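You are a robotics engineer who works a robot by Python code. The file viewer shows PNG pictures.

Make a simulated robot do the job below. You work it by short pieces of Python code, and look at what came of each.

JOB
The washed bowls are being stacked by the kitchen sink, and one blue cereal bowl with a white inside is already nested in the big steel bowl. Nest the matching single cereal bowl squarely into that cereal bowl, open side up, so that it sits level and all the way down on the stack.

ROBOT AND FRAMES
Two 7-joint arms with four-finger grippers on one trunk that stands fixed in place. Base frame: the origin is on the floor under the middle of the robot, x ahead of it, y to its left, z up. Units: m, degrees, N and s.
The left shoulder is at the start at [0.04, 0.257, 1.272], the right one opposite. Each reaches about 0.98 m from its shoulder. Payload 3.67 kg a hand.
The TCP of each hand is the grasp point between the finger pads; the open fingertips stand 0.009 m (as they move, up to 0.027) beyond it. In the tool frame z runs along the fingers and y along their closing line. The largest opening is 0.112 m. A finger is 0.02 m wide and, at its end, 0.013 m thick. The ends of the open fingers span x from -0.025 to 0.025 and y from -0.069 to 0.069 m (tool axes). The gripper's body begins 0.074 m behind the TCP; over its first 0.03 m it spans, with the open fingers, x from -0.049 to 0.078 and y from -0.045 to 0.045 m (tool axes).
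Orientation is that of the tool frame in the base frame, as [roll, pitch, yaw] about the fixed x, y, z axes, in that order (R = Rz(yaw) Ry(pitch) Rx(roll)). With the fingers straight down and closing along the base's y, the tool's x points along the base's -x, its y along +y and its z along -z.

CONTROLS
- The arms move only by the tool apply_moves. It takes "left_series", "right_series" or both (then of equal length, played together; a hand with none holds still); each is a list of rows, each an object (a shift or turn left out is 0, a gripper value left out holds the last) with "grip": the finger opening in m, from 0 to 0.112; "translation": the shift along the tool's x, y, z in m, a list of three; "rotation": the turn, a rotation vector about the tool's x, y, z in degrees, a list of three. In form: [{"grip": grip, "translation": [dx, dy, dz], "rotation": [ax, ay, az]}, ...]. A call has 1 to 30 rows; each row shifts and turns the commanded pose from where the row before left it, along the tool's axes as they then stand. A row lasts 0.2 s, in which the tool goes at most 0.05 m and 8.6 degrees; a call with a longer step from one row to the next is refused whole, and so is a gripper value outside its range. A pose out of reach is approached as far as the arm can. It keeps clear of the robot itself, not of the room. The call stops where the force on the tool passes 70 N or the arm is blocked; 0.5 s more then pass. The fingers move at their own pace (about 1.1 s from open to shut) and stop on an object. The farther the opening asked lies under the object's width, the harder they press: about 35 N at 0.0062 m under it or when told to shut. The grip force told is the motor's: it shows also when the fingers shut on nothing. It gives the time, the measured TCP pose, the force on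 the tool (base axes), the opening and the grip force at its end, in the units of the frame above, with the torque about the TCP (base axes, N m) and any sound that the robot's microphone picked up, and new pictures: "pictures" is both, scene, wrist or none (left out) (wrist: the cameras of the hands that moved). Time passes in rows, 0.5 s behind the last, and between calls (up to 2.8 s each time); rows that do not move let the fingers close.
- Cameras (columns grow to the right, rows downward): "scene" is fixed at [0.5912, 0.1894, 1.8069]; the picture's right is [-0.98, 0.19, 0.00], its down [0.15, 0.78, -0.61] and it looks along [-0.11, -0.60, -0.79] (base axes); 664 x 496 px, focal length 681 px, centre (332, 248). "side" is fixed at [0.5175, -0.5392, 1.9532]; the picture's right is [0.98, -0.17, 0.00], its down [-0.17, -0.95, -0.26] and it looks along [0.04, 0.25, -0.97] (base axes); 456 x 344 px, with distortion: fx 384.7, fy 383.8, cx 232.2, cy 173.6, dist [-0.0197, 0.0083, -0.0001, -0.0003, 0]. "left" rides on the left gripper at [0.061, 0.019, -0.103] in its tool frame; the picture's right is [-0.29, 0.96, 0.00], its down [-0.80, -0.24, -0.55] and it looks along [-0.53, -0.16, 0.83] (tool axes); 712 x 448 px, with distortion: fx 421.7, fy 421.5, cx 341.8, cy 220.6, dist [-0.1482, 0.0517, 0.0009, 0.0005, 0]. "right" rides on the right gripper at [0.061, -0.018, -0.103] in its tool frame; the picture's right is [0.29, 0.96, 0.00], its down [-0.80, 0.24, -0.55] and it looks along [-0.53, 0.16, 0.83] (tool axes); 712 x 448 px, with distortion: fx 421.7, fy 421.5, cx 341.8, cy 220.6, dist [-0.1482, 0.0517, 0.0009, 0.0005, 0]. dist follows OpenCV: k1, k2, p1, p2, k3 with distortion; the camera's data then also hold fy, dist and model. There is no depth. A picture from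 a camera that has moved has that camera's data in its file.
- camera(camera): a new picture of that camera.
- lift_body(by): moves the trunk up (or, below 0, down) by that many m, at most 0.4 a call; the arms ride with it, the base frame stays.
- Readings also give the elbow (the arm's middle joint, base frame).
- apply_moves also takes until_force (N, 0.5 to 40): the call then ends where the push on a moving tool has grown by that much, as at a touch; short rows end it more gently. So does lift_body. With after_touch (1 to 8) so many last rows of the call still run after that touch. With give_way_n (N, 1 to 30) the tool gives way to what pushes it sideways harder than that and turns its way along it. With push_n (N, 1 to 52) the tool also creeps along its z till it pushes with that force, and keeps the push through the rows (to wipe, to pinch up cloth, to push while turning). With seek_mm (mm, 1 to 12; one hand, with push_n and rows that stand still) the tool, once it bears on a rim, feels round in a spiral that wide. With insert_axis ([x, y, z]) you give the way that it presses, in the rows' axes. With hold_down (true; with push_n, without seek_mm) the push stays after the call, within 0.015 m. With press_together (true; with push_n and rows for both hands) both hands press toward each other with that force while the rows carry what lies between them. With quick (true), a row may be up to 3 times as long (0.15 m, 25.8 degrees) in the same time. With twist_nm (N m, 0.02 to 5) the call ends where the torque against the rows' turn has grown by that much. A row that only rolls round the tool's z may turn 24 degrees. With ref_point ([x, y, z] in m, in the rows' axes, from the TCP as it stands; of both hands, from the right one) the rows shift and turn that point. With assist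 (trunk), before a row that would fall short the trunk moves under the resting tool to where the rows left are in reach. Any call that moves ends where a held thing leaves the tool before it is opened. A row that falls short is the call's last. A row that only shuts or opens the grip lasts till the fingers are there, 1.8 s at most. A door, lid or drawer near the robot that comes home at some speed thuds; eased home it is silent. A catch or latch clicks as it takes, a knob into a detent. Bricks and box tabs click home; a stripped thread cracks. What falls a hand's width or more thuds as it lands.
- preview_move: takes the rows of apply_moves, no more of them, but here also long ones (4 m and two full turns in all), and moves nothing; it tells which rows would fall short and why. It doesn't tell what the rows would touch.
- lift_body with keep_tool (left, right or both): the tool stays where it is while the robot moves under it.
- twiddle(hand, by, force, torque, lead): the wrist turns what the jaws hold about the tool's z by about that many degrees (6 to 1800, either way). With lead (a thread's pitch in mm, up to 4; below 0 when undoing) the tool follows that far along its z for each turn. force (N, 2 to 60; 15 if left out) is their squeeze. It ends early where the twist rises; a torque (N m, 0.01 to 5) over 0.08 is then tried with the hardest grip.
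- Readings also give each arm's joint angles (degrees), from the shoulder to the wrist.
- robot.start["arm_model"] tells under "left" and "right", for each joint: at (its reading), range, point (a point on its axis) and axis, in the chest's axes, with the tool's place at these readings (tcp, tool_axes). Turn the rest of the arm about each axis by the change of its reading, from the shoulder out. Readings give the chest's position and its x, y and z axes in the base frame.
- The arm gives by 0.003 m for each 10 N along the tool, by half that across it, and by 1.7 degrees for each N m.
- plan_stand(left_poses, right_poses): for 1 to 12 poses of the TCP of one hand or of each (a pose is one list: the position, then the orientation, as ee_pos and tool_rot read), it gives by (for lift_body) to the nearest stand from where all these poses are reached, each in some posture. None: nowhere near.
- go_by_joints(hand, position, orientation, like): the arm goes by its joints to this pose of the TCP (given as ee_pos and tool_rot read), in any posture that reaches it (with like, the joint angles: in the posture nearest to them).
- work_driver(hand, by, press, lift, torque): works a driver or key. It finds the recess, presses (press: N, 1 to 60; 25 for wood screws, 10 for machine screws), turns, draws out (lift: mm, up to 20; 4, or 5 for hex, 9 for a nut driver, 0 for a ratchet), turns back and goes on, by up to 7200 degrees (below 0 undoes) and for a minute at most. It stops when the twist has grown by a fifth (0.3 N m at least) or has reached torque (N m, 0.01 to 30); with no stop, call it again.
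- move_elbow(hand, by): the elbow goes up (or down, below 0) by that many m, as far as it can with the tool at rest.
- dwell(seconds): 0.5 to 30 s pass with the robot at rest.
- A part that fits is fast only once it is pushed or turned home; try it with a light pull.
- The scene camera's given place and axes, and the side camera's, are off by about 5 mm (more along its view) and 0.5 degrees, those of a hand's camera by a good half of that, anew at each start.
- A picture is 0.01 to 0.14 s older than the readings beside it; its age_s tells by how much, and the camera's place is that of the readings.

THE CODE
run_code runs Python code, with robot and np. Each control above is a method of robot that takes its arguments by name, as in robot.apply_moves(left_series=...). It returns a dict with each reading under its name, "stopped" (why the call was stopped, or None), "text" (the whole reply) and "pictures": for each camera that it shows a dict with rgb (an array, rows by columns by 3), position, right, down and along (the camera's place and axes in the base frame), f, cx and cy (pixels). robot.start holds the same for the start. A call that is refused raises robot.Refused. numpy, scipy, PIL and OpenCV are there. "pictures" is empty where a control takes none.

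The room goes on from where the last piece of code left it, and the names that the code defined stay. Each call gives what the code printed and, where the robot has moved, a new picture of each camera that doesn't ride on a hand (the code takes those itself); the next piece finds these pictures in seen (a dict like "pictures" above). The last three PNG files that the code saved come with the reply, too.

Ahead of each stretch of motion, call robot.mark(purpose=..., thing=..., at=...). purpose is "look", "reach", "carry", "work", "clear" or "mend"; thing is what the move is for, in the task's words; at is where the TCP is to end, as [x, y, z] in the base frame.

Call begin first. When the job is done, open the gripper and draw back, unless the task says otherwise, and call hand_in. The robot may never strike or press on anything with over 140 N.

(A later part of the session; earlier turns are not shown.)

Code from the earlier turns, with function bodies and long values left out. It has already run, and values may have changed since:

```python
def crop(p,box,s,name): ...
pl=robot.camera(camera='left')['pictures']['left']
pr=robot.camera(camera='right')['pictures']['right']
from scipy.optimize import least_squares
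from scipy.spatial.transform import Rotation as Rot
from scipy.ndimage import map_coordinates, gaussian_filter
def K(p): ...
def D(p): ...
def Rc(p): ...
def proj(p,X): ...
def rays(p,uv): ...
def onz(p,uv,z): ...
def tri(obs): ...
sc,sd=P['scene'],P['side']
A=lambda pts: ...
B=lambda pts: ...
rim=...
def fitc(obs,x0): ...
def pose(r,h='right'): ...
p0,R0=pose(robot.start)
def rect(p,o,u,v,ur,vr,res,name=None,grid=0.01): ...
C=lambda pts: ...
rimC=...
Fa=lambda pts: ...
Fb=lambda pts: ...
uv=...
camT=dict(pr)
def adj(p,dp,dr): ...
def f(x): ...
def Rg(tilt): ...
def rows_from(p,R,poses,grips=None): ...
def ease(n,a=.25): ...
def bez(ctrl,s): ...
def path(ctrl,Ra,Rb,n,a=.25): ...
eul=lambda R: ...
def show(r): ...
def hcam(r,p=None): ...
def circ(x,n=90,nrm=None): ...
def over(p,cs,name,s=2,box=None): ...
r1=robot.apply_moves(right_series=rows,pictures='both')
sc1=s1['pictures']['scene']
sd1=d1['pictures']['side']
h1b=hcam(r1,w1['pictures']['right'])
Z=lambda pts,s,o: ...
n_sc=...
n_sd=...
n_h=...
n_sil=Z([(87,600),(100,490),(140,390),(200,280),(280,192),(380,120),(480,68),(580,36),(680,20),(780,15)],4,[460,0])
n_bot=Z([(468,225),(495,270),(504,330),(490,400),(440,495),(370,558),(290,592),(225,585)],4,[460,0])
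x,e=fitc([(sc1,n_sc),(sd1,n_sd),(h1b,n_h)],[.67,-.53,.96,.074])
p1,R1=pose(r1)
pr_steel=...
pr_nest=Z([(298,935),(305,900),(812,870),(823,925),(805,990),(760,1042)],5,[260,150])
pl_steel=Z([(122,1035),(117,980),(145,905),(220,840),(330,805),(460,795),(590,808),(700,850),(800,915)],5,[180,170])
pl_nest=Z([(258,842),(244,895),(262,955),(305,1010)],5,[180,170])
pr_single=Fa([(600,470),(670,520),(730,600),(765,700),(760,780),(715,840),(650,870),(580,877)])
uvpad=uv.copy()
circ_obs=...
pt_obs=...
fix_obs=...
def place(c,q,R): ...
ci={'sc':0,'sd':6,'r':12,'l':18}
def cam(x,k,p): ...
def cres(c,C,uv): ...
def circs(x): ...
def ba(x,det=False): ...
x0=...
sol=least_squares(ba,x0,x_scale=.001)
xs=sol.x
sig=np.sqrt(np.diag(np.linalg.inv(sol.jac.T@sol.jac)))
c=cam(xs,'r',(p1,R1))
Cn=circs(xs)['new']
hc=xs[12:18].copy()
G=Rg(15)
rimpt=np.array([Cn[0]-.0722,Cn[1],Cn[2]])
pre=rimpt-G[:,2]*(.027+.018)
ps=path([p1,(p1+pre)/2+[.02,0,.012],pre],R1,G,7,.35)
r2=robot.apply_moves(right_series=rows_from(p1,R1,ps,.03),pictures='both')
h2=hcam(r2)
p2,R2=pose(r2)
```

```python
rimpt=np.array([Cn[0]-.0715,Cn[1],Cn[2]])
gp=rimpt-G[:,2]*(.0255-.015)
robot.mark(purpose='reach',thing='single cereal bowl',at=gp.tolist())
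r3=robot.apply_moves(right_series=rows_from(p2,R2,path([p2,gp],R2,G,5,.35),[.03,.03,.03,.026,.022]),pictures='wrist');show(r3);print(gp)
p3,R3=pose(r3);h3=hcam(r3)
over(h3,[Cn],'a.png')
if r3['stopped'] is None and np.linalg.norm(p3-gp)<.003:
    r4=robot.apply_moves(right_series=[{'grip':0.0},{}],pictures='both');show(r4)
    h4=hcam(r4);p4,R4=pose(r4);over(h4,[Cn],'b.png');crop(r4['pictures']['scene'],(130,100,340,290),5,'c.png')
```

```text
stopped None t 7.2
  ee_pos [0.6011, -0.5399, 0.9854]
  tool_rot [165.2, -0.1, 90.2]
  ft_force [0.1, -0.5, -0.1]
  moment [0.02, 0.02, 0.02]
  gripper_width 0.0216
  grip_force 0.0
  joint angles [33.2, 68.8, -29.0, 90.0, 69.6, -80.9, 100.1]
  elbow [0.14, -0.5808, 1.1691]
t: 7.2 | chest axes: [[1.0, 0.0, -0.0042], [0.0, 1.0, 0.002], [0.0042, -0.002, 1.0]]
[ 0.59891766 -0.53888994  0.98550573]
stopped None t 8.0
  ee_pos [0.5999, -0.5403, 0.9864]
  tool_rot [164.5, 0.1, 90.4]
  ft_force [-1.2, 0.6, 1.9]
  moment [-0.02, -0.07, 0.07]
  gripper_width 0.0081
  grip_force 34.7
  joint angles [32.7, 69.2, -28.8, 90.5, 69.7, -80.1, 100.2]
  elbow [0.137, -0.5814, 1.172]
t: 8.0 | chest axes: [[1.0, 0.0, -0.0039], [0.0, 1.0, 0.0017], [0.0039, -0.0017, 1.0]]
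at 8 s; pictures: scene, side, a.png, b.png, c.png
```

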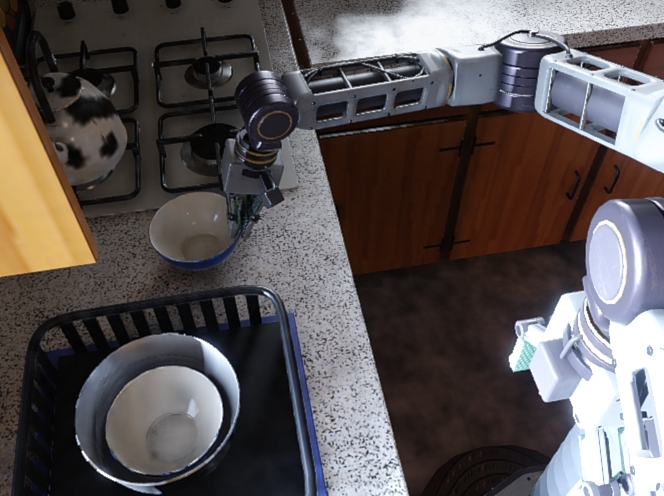

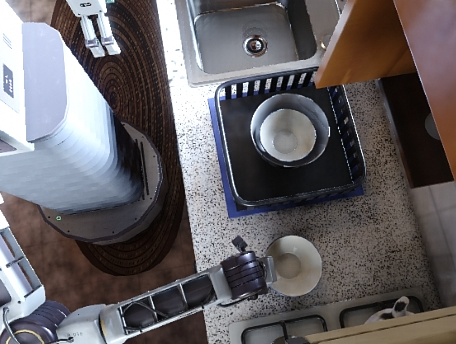

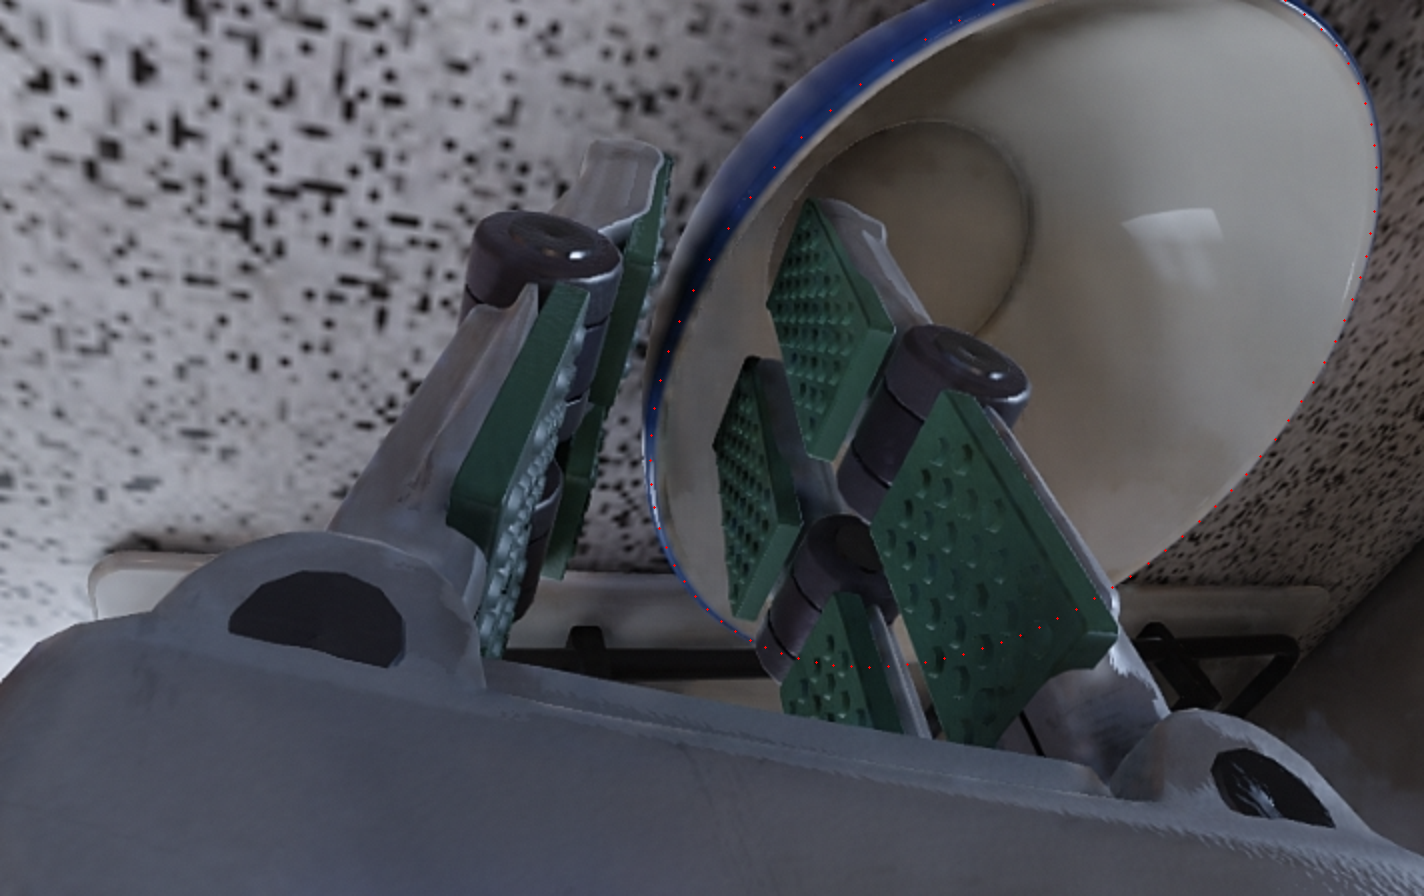

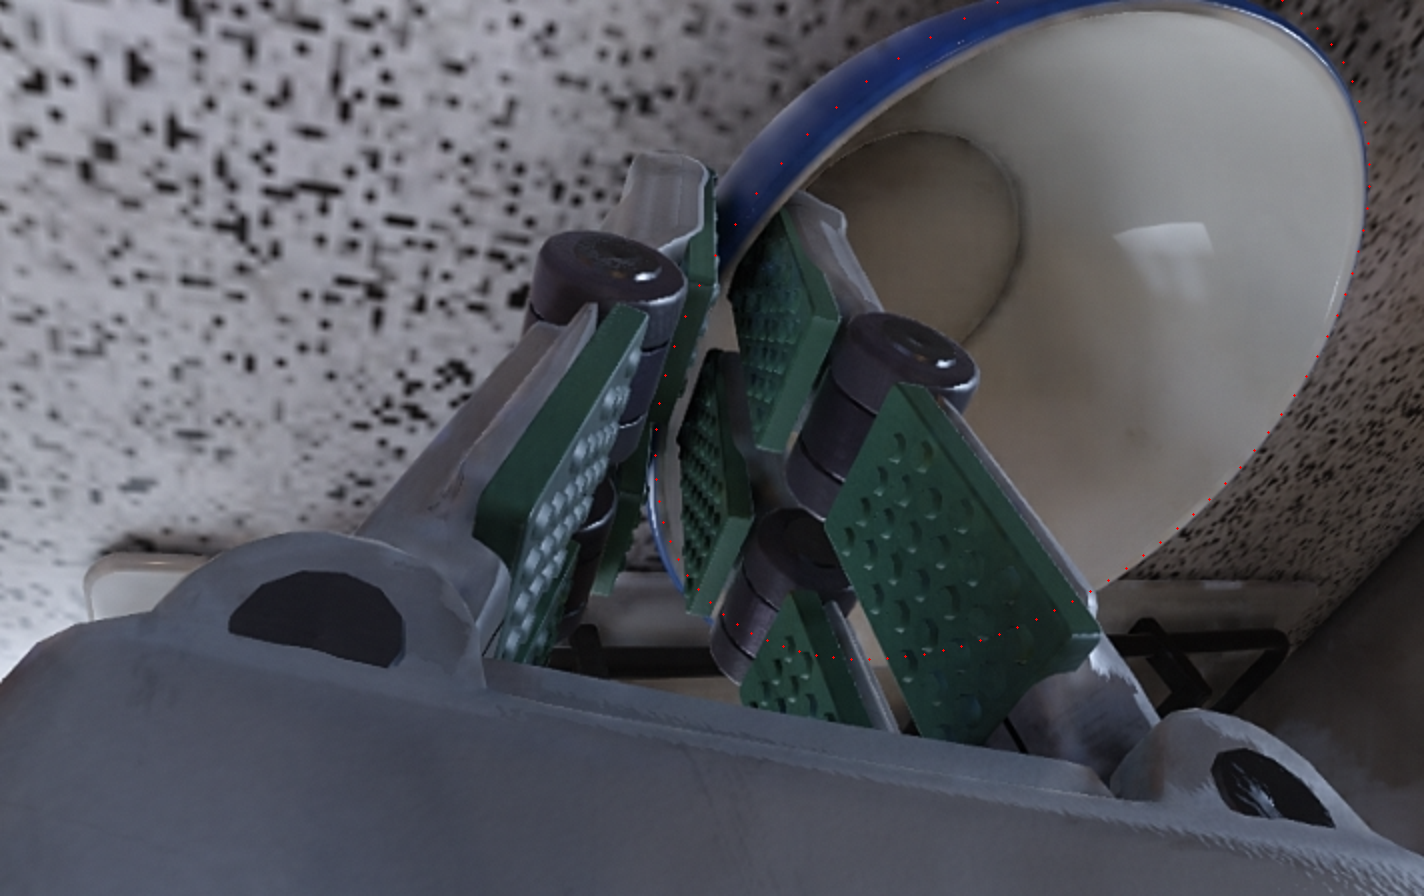

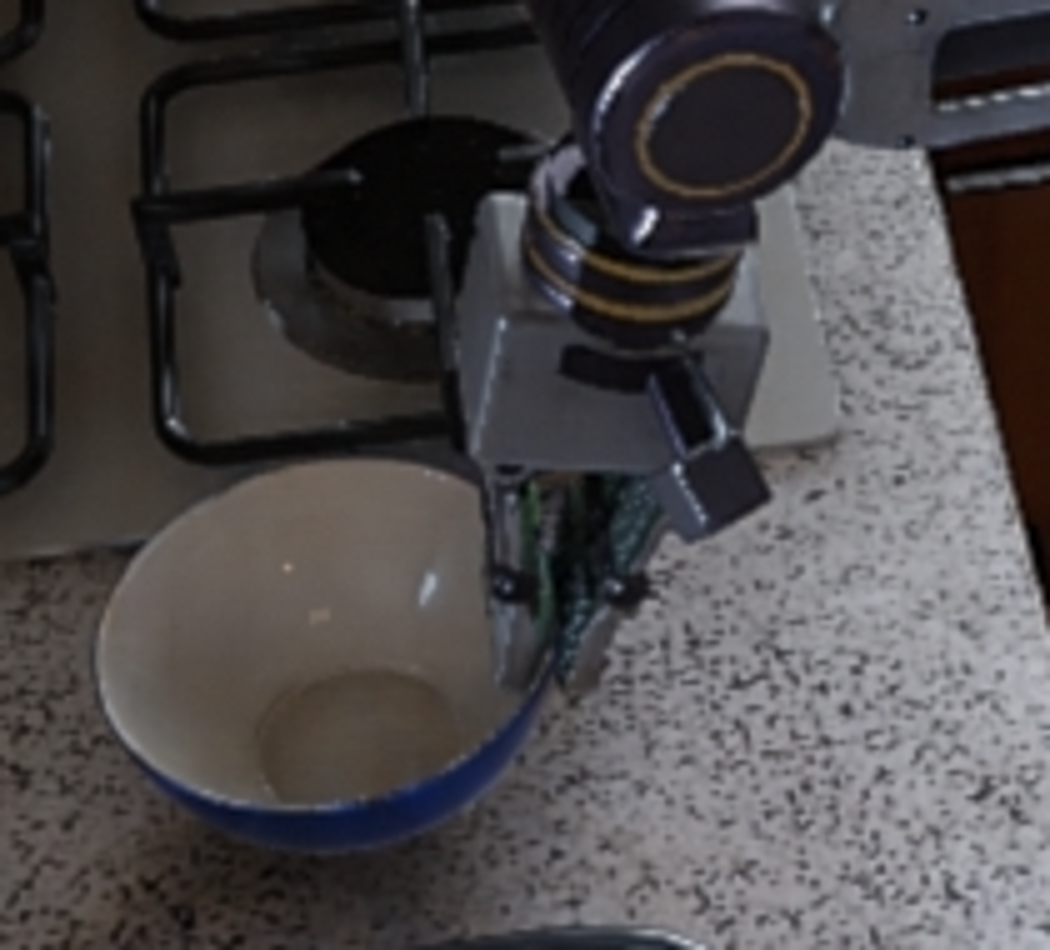

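```python
up=np.array([.612,-.49,1.125])
robot.mark(purpose='carry',thing='single cereal bowl',at=up.tolist())
r5=robot.apply_moves(right_series=rows_from(p4,R4,path([p4,p4+[0,0,.10],up],R4,R4,10,.35)),pictures='both');show(r5)
p5,R5=pose(r5);h5=hcam(r5)
over(h5,[np.r_[Cn[:3]+p5-p4,Cn[3]]],'a.png');crop(r5['pictures']['scene'],(100,40,340,290),4,'b.png')
```

```text
stopped None t 10.3
  ee_pos [0.6141, -0.4896, 1.1235]
  tool_rot [165.1, -0.1, 90.2]
  ft_force [-0.1, -0.6, -3.5]
  moment [0.0, 0.23, -0.01]
  gripper_width 0.0081
  grip_force 34.9
  joint angles [49.2, 63.1, -27.9, 93.1, 68.1, -99.8, 105.1]
  elbow [0.1898, -0.562, 1.181]
t: 10.3 | chest axes: [[1.0, 0.0, -0.0046], [0.0, 1.0, 0.0019], [0.0046, -0.0019, 1.0]]
at 10 s; pictures: scene, side, a.png, b.png
```

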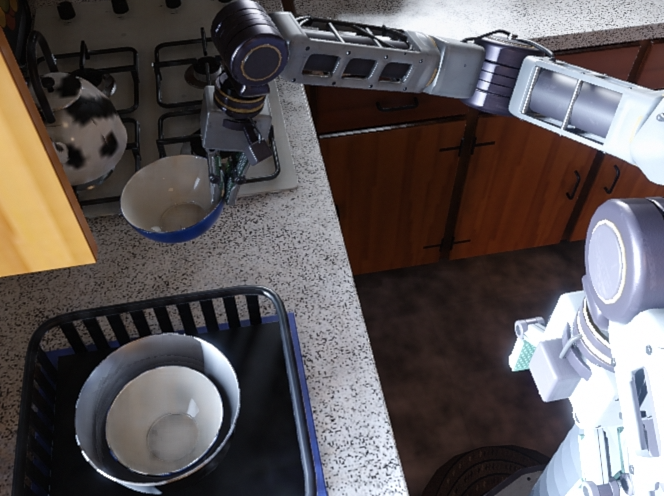

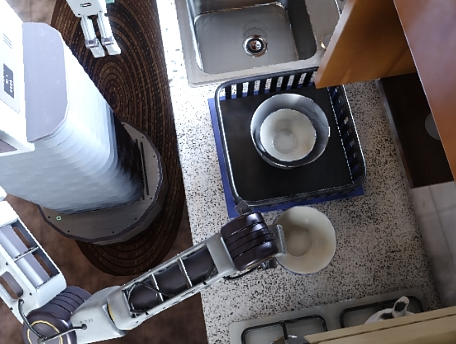

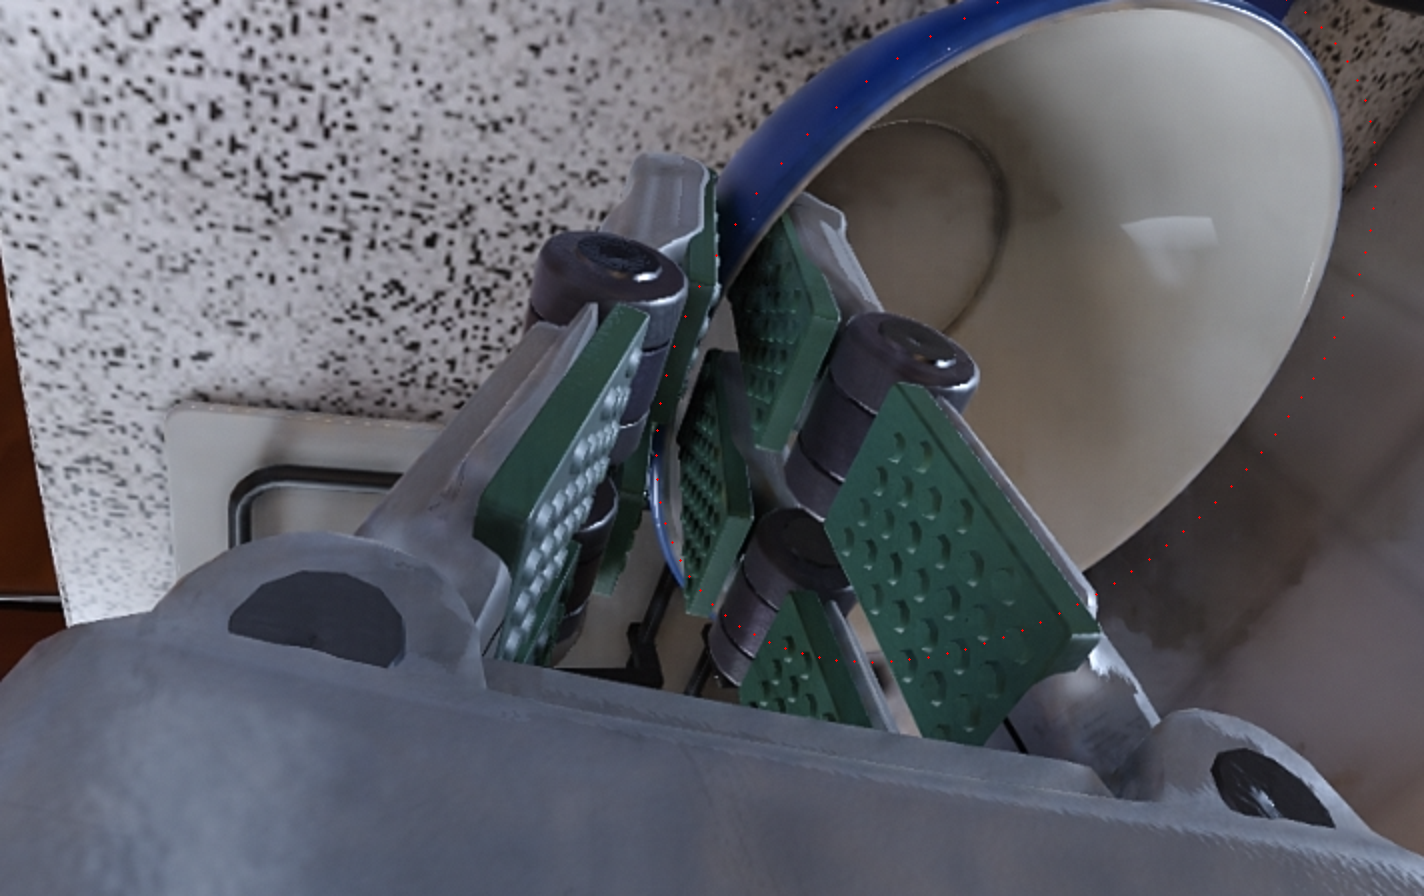

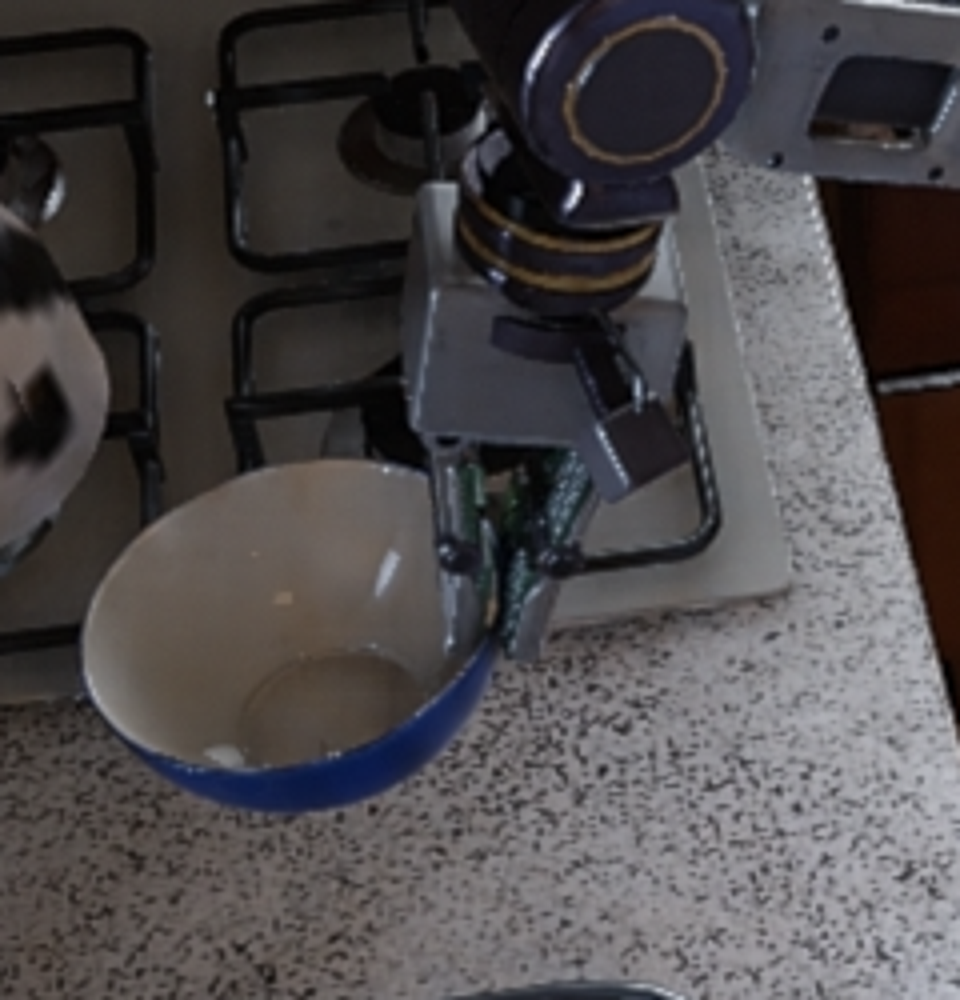

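```python
def blue_edge(c,C,n=120,w=14):
    # white/blue boundary along image normals of the projected circle
    im=c['rgb'].astype(float);b=gaussian_filter((im[...,2]-im[...,0])/(im.sum(2)+30),.7)
    g=gaussian_filter((im[...,1]-(im[...,0]+im[...,2])/2)/(im.sum(2)+30),.7)
    U=proj(c,circ(C,n));T=np.roll(U,-1,0)-np.roll(U,1,0);N=np.c_[T[:,1],-T[:,0]];N/=np.linalg.norm(N,axis=1)[:,None]
    N*=np.sign(((U-U.mean(0))*N).sum(1))[:,None];s=np.arange(-w,w,.25);out=[]
    for u,nn in zip(U,N):
        L=u+s[:,None]*nn
        v=map_coordinates(b,L.T[::-1],order=1,mode='nearest');gg=map_coordinates(g,L.T[::-1],order=1,mode='nearest')
        if v[:8].mean()>0.0 or v.max()<.07: continue
        i=np.argmax(v>(v[:8].mean()+min(v.max(),.25))/2)
        if gg[:i+8].max()>.04 or i<6 or L[i,1]<1: continue
        out.append(L[i])
    return np.array(out)
def fit5(obs,C0,rad):
    f=lambda y:np.concatenate([cres(c,np.r_[y[:3],rad,y[3:]],u) for c,u in obs])
    C0=np.r_[C0,0,0][:6];r=least_squares(f,C0[[0,1,2,4,5]],x_scale=[.001]*3+[.01]*2,loss='soft_l1',f_scale=.7)
    return np.r_[r.x[:3],rad,r.x[3:]],np.median(np.abs(r.fun)),len(r.fun)
def pc(n,t): print(n,t[0][:4].round(4),np.degrees(t[0][4:]).round(1),round(t[1],2),t[2])
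for n,h in(('h1',hcam(r1)),('h2',h2),('h3',h3)):
    e=blue_edge(h,Cn);pc(n,fit5([(h,e)],Cn,.0743))
m5=Z([(735,270),(780,207),(850,133),(950,62),(1050,17),(1150,2),(1250,12),(1310,60),(1338,150),(1328,260),(1280,375),(1200,480),(1110,555),(665,500),(672,550)],2,[0,0])
t=fit5([(h5,m5)],np.r_[Cn[:3]+p5-p4,Cn[3]],.0743);pc('manual',t)
e5=blue_edge(h5,t[0],w=8);t=fit5([(h5,np.vstack([e5,m5[9:13]]))],t[0],.0743);pc('auto',t)
scc=cam(xs,'sc',r5['pictures']['scene']);sdc=cam(xs,'sd',seen['side'])
s5=Z([(80,660),(105,585),(170,512),(260,468),(350,459),(420,470),(440,695),(370,745),(270,770),(180,762),(110,722)],4,[100,40])
pc('scene',fit5([(scc,s5)],t[0],.0745))
t=fit5([(h5,np.vstack([e5,m5[9:13]])),(scc,s5)],t[0],.0743);pc('both',t);C5=t[0]
over(h5,[C5],'a.png');over(scc,[C5,circs(xs)['nest'],circs(xs)['steel']],'b.png',4,(50,140,290,496));over(sdc,[C5,circs(xs)['nest'],circs(xs)['steel']],'c.png',6,(230,80,360,290))
print(R5.T@(C5[:3]-p5))
```

```text
h1 [ 0.6649 -0.5304  0.9907  0.0743] [ 5.4 -5.9] 0.2 24
h2 [ 0.6728 -0.5371  0.9816  0.0743] [ 1.3 -3.5] 0.11 31
h3 [ 0.6743 -0.5389  0.9763  0.0743] [ 1.1 -1.3] 0.11 20
manual [ 0.6891 -0.4919  1.1091  0.0743] [1.1 4. ] 0.79 15
auto [ 0.6931 -0.4919  1.105   0.0743] [0.6 2.4] 0.32 16
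scene [ 0.6866 -0.4919  1.1097  0.0745] [1.2 5.2] 0.31 11
both [ 0.6875 -0.4918  1.1105  0.0743] [1.2 4.5] 0.2 27
[-0.00246564  0.06761911  0.0314843 ]
at 10 s; pictures: a.png, b.png, c.png
```

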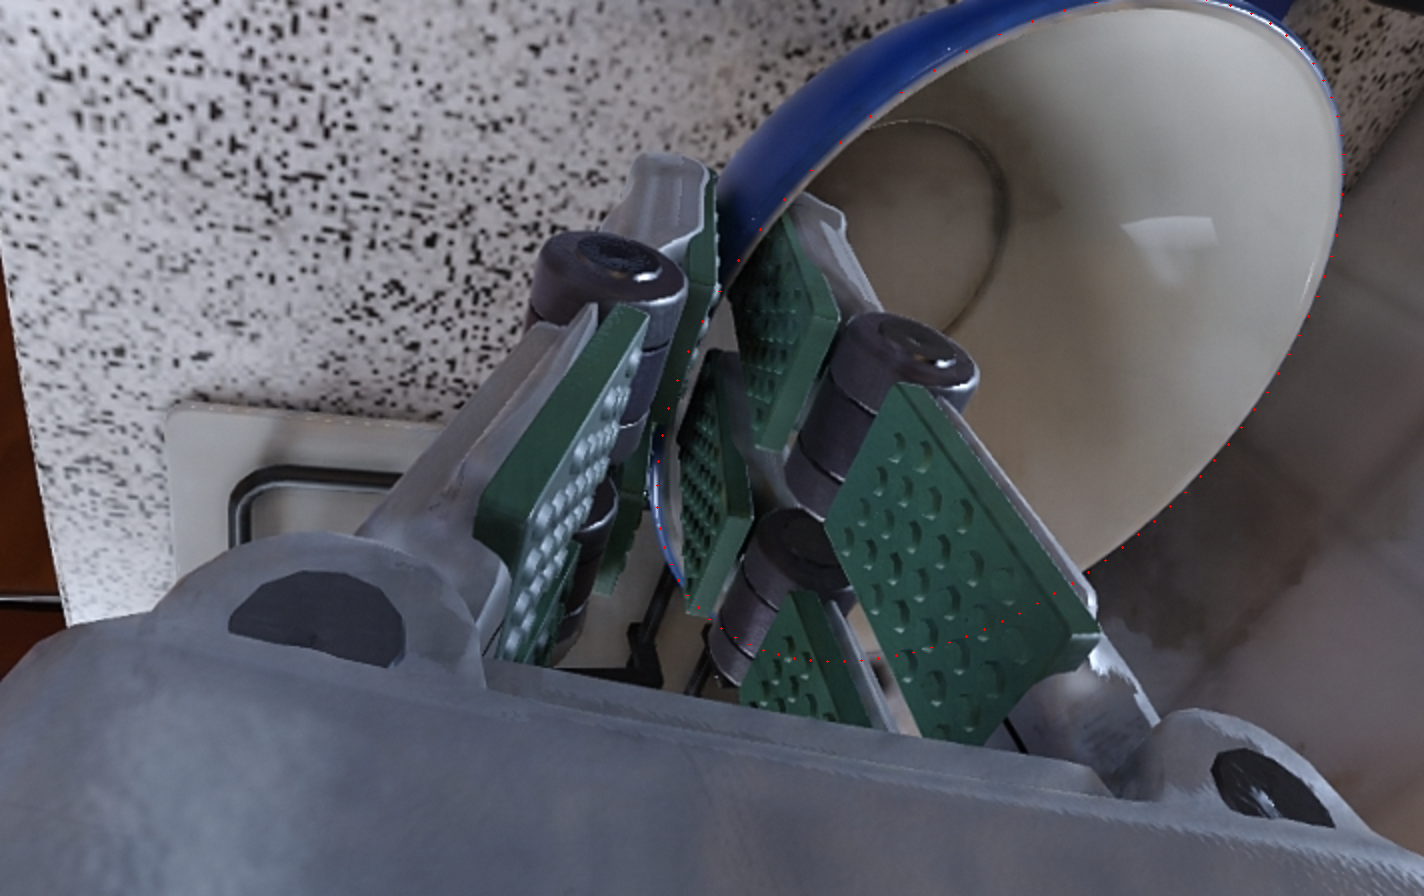

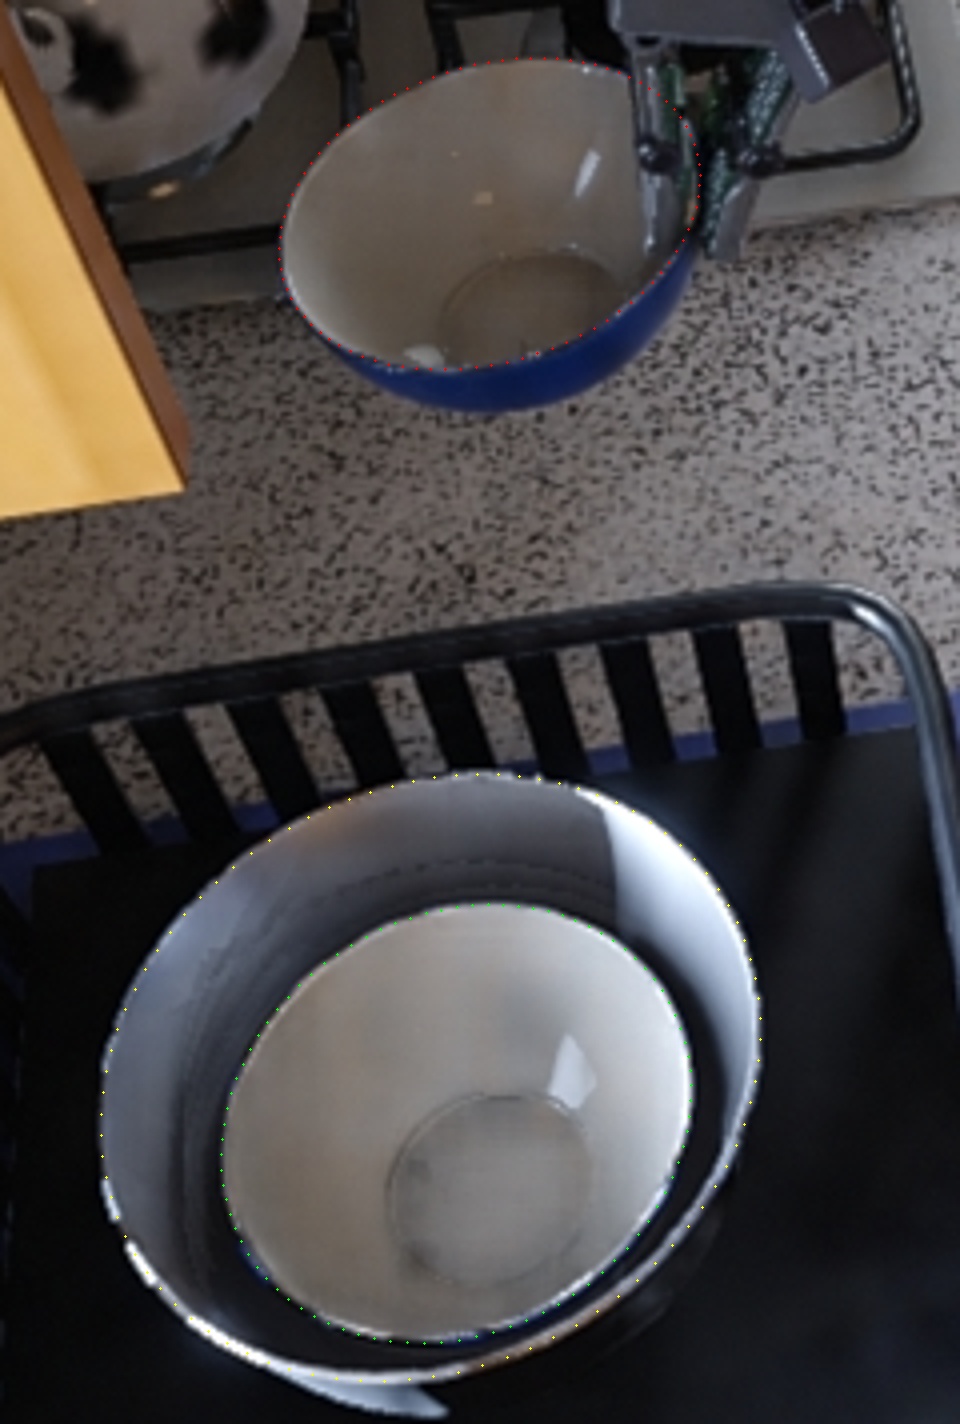

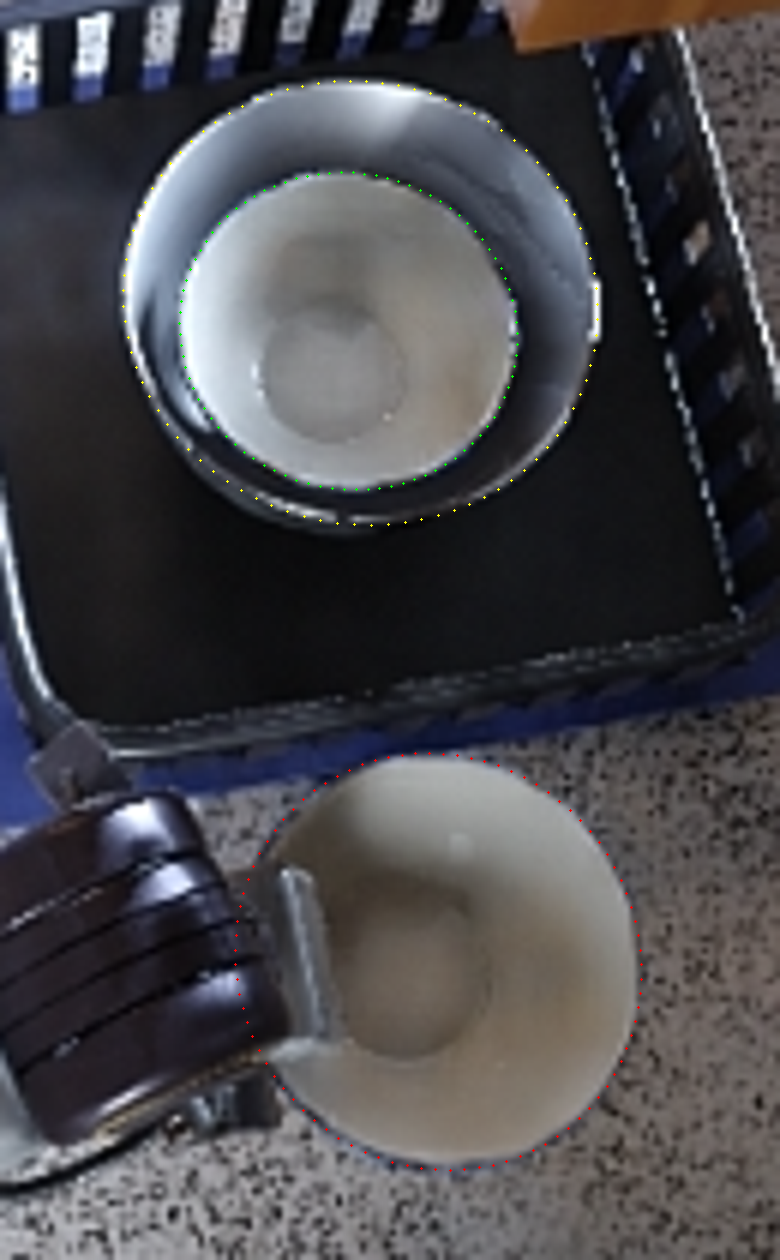

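```python
Cnest=circs(xs)['nest'];Cst=circs(xs)['steel']
bT=R5.T@(C5[:3]-p5);BT=R5.T@Rot.from_rotvec([C5[4],C5[5],0]).as_matrix()
GL=Rot.from_rotvec([-C5[4],-C5[5],0]).as_matrix()@R5
tcp_for=lambda c,R=None:np.array(c)-(GL if R is None else R)@bT
hov=tcp_for([Cnest[0],Cnest[1],1.062])
ps=path([p5,p5+[.012,.10,.04],np.r_[hov[:2]+[0,.01],1.17],np.r_[hov[:2],1.15],hov],R5,GL,18,.3)
prof=np.array([(0,.076),(.01,.074),(.02,.0714),(.03,.067),(.04,.0605),(.05,.053),(.06,.046),(.072,.038)])
S=circ(Cst,120)
for q,R in ps:
    pts=np.vstack([circ([0,0,-d,rr],48) for d,rr in prof])@(R@BT).T+q+R@bT
    w=q-.22*R[:,2]
    print(q.round(3),'steel clr',np.linalg.norm(pts[:,None]-S[None],axis=2).min().round(3),'wrist',w.round(3))
rows=rows_from(p5,R5,ps);print(robot.preview_move(right_series=rows)['text'],eul(GL))
```

```text
[ 0.614 -0.487  1.124] steel clr 0.125 wrist [ 0.558 -0.488  1.337]
[ 0.615 -0.48   1.127] steel clr 0.119 wrist [ 0.558 -0.48   1.34 ]
[ 0.617 -0.468  1.131] steel clr 0.11 wrist [ 0.559 -0.468  1.343]
[ 0.619 -0.451  1.136] steel clr 0.099 wrist [ 0.561 -0.451  1.348]
[ 0.622 -0.429  1.141] steel clr 0.084 wrist [ 0.563 -0.428  1.353]
[ 0.626 -0.402  1.147] steel clr 0.065 wrist [ 0.565 -0.401  1.358]
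[ 0.63  -0.375  1.151] steel clr 0.046 wrist [ 0.568 -0.374  1.362]
[ 0.635 -0.347  1.154] steel clr 0.039 wrist [ 0.571 -0.346  1.364]
[ 0.639 -0.32   1.156] steel clr 0.04 wrist [ 0.574 -0.318  1.366]
[ 0.644 -0.293  1.156] steel clr 0.041 wrist [ 0.577 -0.291  1.366]
[ 0.648 -0.265  1.154] steel clr 0.04 wrist [ 0.581 -0.263  1.363]
[ 0.653 -0.239  1.148] steel clr 0.047 wrist [ 0.584 -0.236  1.357]
[ 0.657 -0.217  1.132] steel clr 0.055 wrist [ 0.587 -0.214  1.34 ]
[ 0.658 -0.209  1.11 ] steel clr 0.049 wrist [ 0.587 -0.206  1.318]
[ 0.659 -0.208  1.092] steel clr 0.039 wrist [ 0.587 -0.204  1.3  ]
[ 0.659 -0.208  1.079] steel clr 0.034 wrist [ 0.586 -0.204  1.287]
[ 0.659 -0.208  1.072] steel clr 0.03 wrist [ 0.586 -0.204  1.279]
[ 0.659 -0.208  1.069] steel clr 0.029 wrist [ 0.586 -0.204  1.277]
every row is in reach [160.6324968070368, 1.1634386660447247, 90.15851749766377]
at 10 s; pictures: scene, side
```

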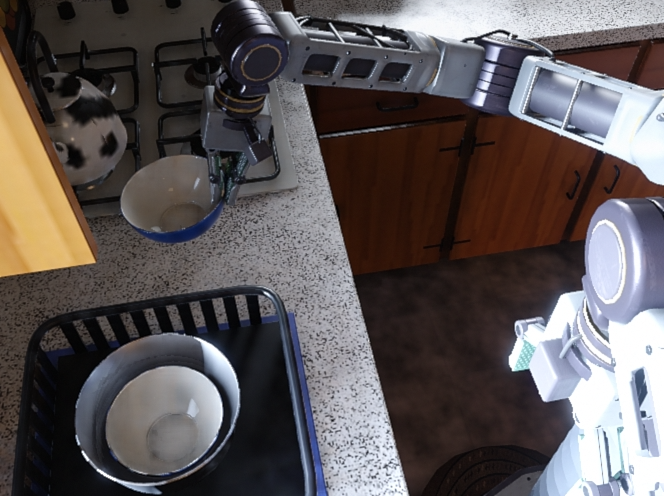

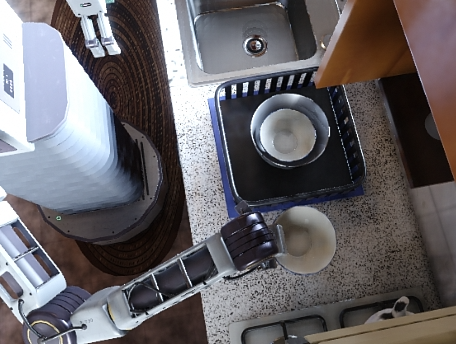

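```python
robot.mark(purpose='carry',thing='single cereal bowl',at=hov.tolist())
r6=robot.apply_moves(right_series=rows,pictures='both');show(r6);print(hov)
p6,R6=pose(r6);h6=hcam(r6)
def held(r):
    q,R=pose(r);n=(R@BT)[:,2];return np.r_[q+R@bT,.0743,-n[1],n[0]]
def views(r,Cs):
    global scc,sdc
    scc=cam(xs,'sc',robot.camera(camera='scene')['pictures']['scene']);sdc=cam(xs,'sd',robot.camera(camera='side')['pictures']['side'])
    over(hcam(r),Cs,'a.png');over(scc,Cs,'b.png',5,(55,290,295,496));over(sdc,Cs,'c.png',8,(230,75,350,185))
C6=held(r6);print(C6)
views(r6,[C6,Cnest,Cst])
```

```text
stopped None t 14.4
  ee_pos [0.6583, -0.2065, 1.0692]
  tool_rot [160.5, 1.5, 90.0]
  ft_force [0.5, 0.7, -3.6]
  moment [-0.01, 0.21, -0.01]
  gripper_width 0.0081
  grip_force 34.8
  joint angles [60.4, 39.1, -51.2, 98.2, 53.3, -97.9, 133.3]
  elbow [0.2988, -0.4606, 1.1468]
t: 14.4 | chest axes: [[1.0, 0.0, -0.005], [0.0, 1.0, 0.0008], [0.005, -0.0008, 1.0]]
[ 0.65888036 -0.20799604  1.06922681]
[ 0.73255025 -0.20915082  1.06216029  0.0743     -0.005874   -0.00231203]
at 14 s; pictures: scene, side, a.png, b.png, c.png
```

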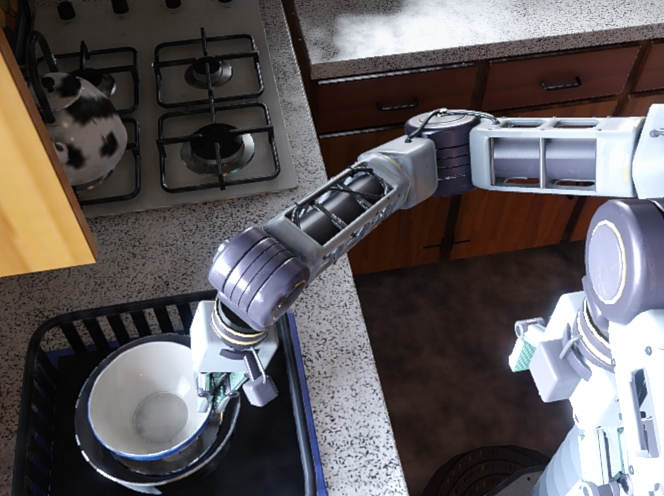

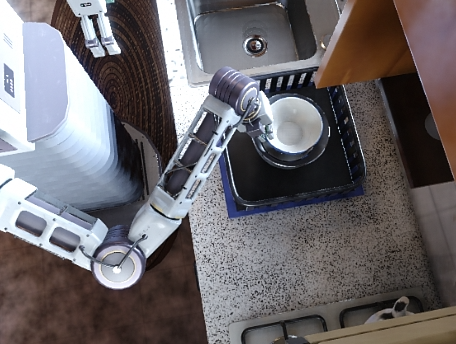

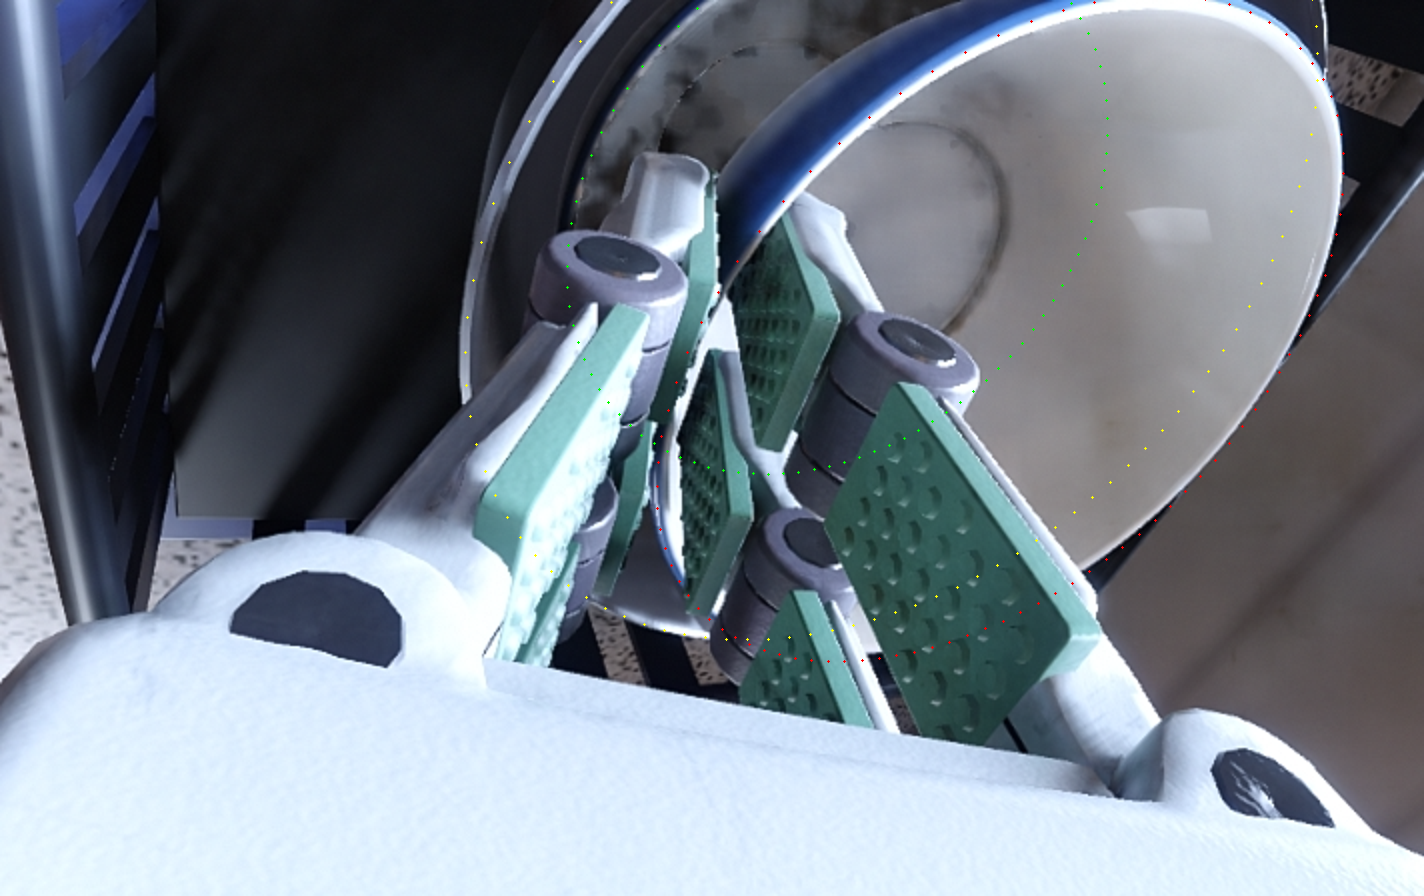

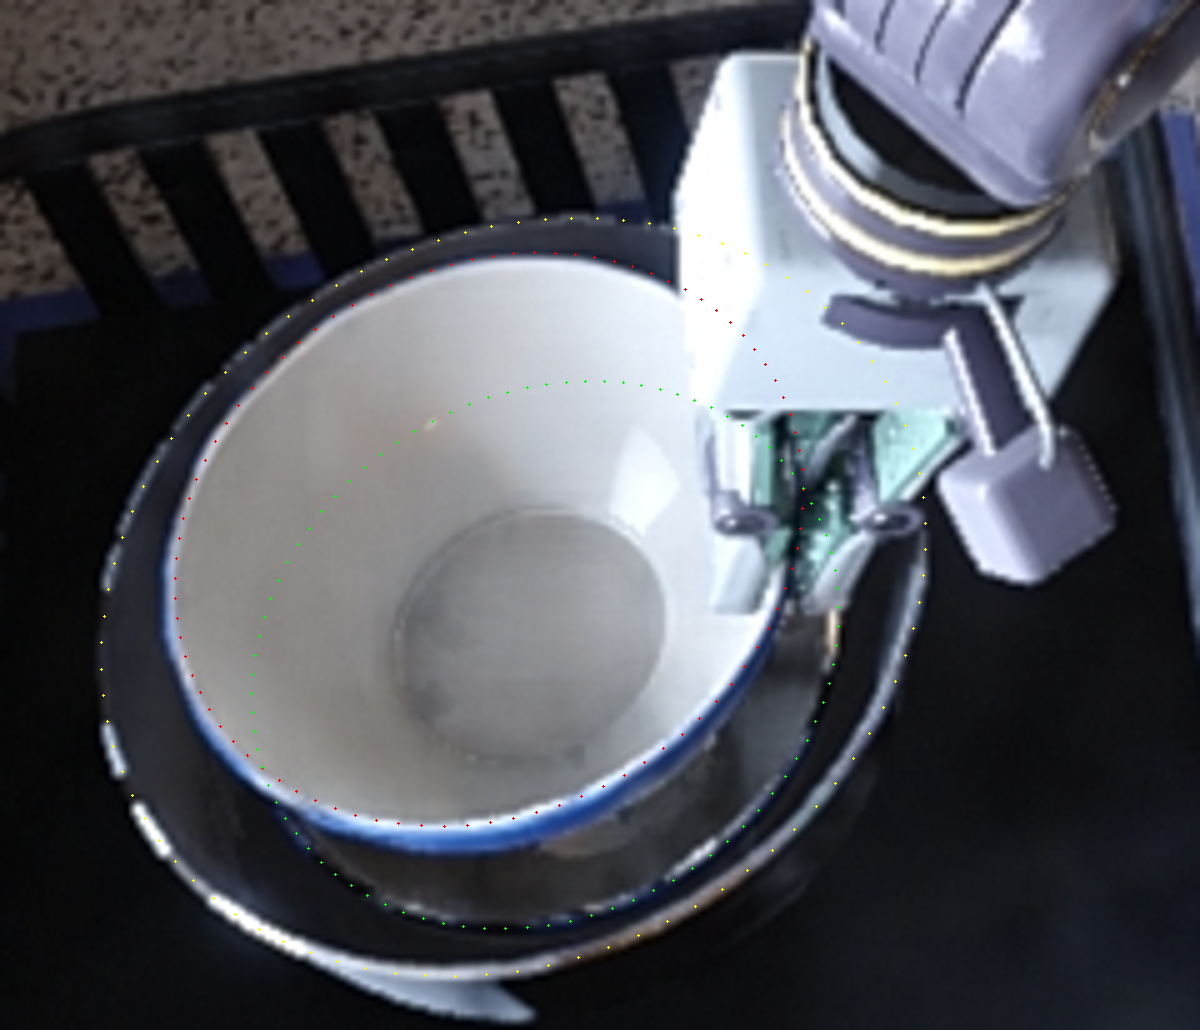

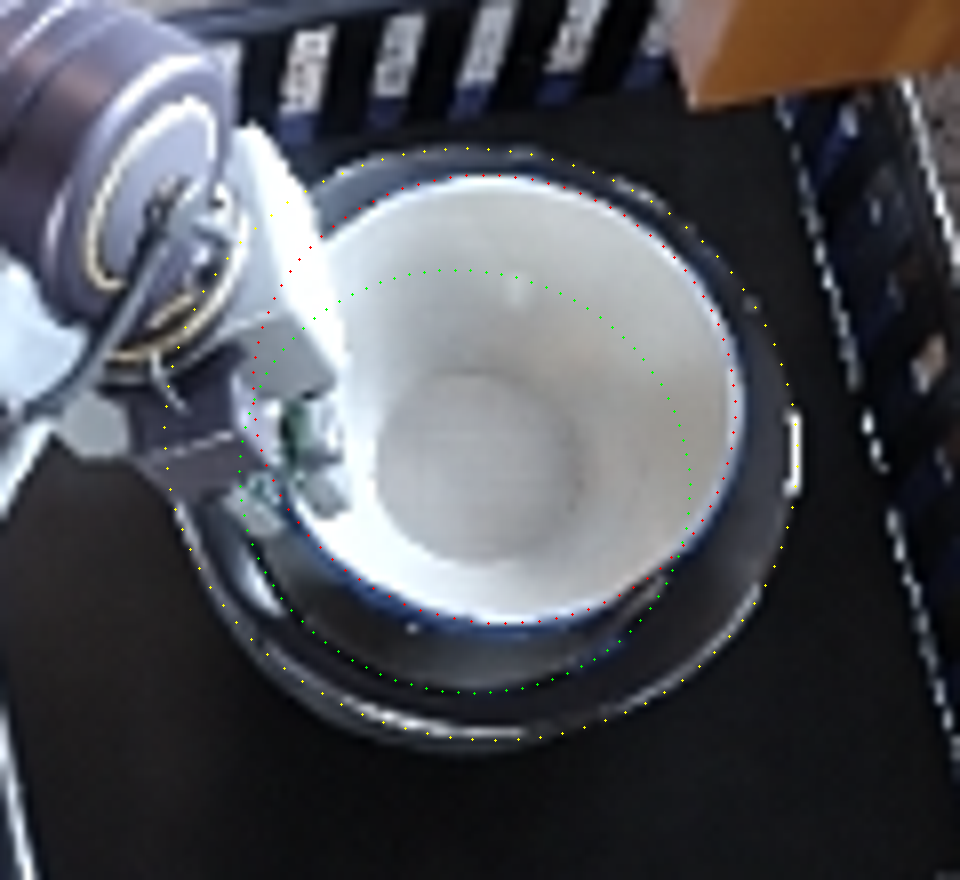

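```python
zs=np.r_[np.arange(1.057,1.026,-.005),np.arange(1.024,1.003,-.0015)]
ps=[]
for i,z in enumerate(zs):
    a=min(1,(i+1)/4);tg=tcp_for([Cnest[0]-.0005,Cnest[1],z]);tg[:2]=p6[:2]+a*(tg[:2]-p6[:2])
    ps.append((tg,R6@Rot.from_rotvec(a*Rot.from_matrix(R6.T@GL).as_rotvec()).as_matrix()))
robot.mark(purpose='carry',thing='single cereal bowl',at=tcp_for([Cnest[0],Cnest[1],1.012]).tolist())
r7=robot.apply_moves(right_series=rows_from(p6,R6,ps),until_force=2.5,pictures='wrist');show(r7)
p7,R7=pose(r7);C7=held(r7);print(C7)
views(r7,[C7,Cnest,Cst])
```

```text
stopped stopped in row 8 (right hand): the force on the tool changed by as much as was asked; the commanded pose now lies on the row's line, as far along as the tool got t 16.5
  ee_pos [0.6578, -0.2096, 1.0372]
  tool_rot [160.4, 1.2, 90.4]
  ft_force [-0.2, -0.5, -3.3]
  moment [-0.04, 0.29, 0.0]
  gripper_width 0.0081
  grip_force 35.2
  joint angles [57.8, 40.2, -52.4, 98.4, 52.4, -94.1, 133.2]
  elbow [0.2916, -0.4669, 1.136]
t: 16.5 | stopped in row 8 (right hand): the force on the tool changed by as much as was asked; the commanded pose now lies on the row's line, as far along as the tool got
[ 7.32078961e-01 -2.11692703e-01  1.03027608e+00  7.43000000e-02
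 -6.09604801e-04 -4.06134188e-03]
at 17 s; pictures: scene, side, a.png, b.png, c.png
```

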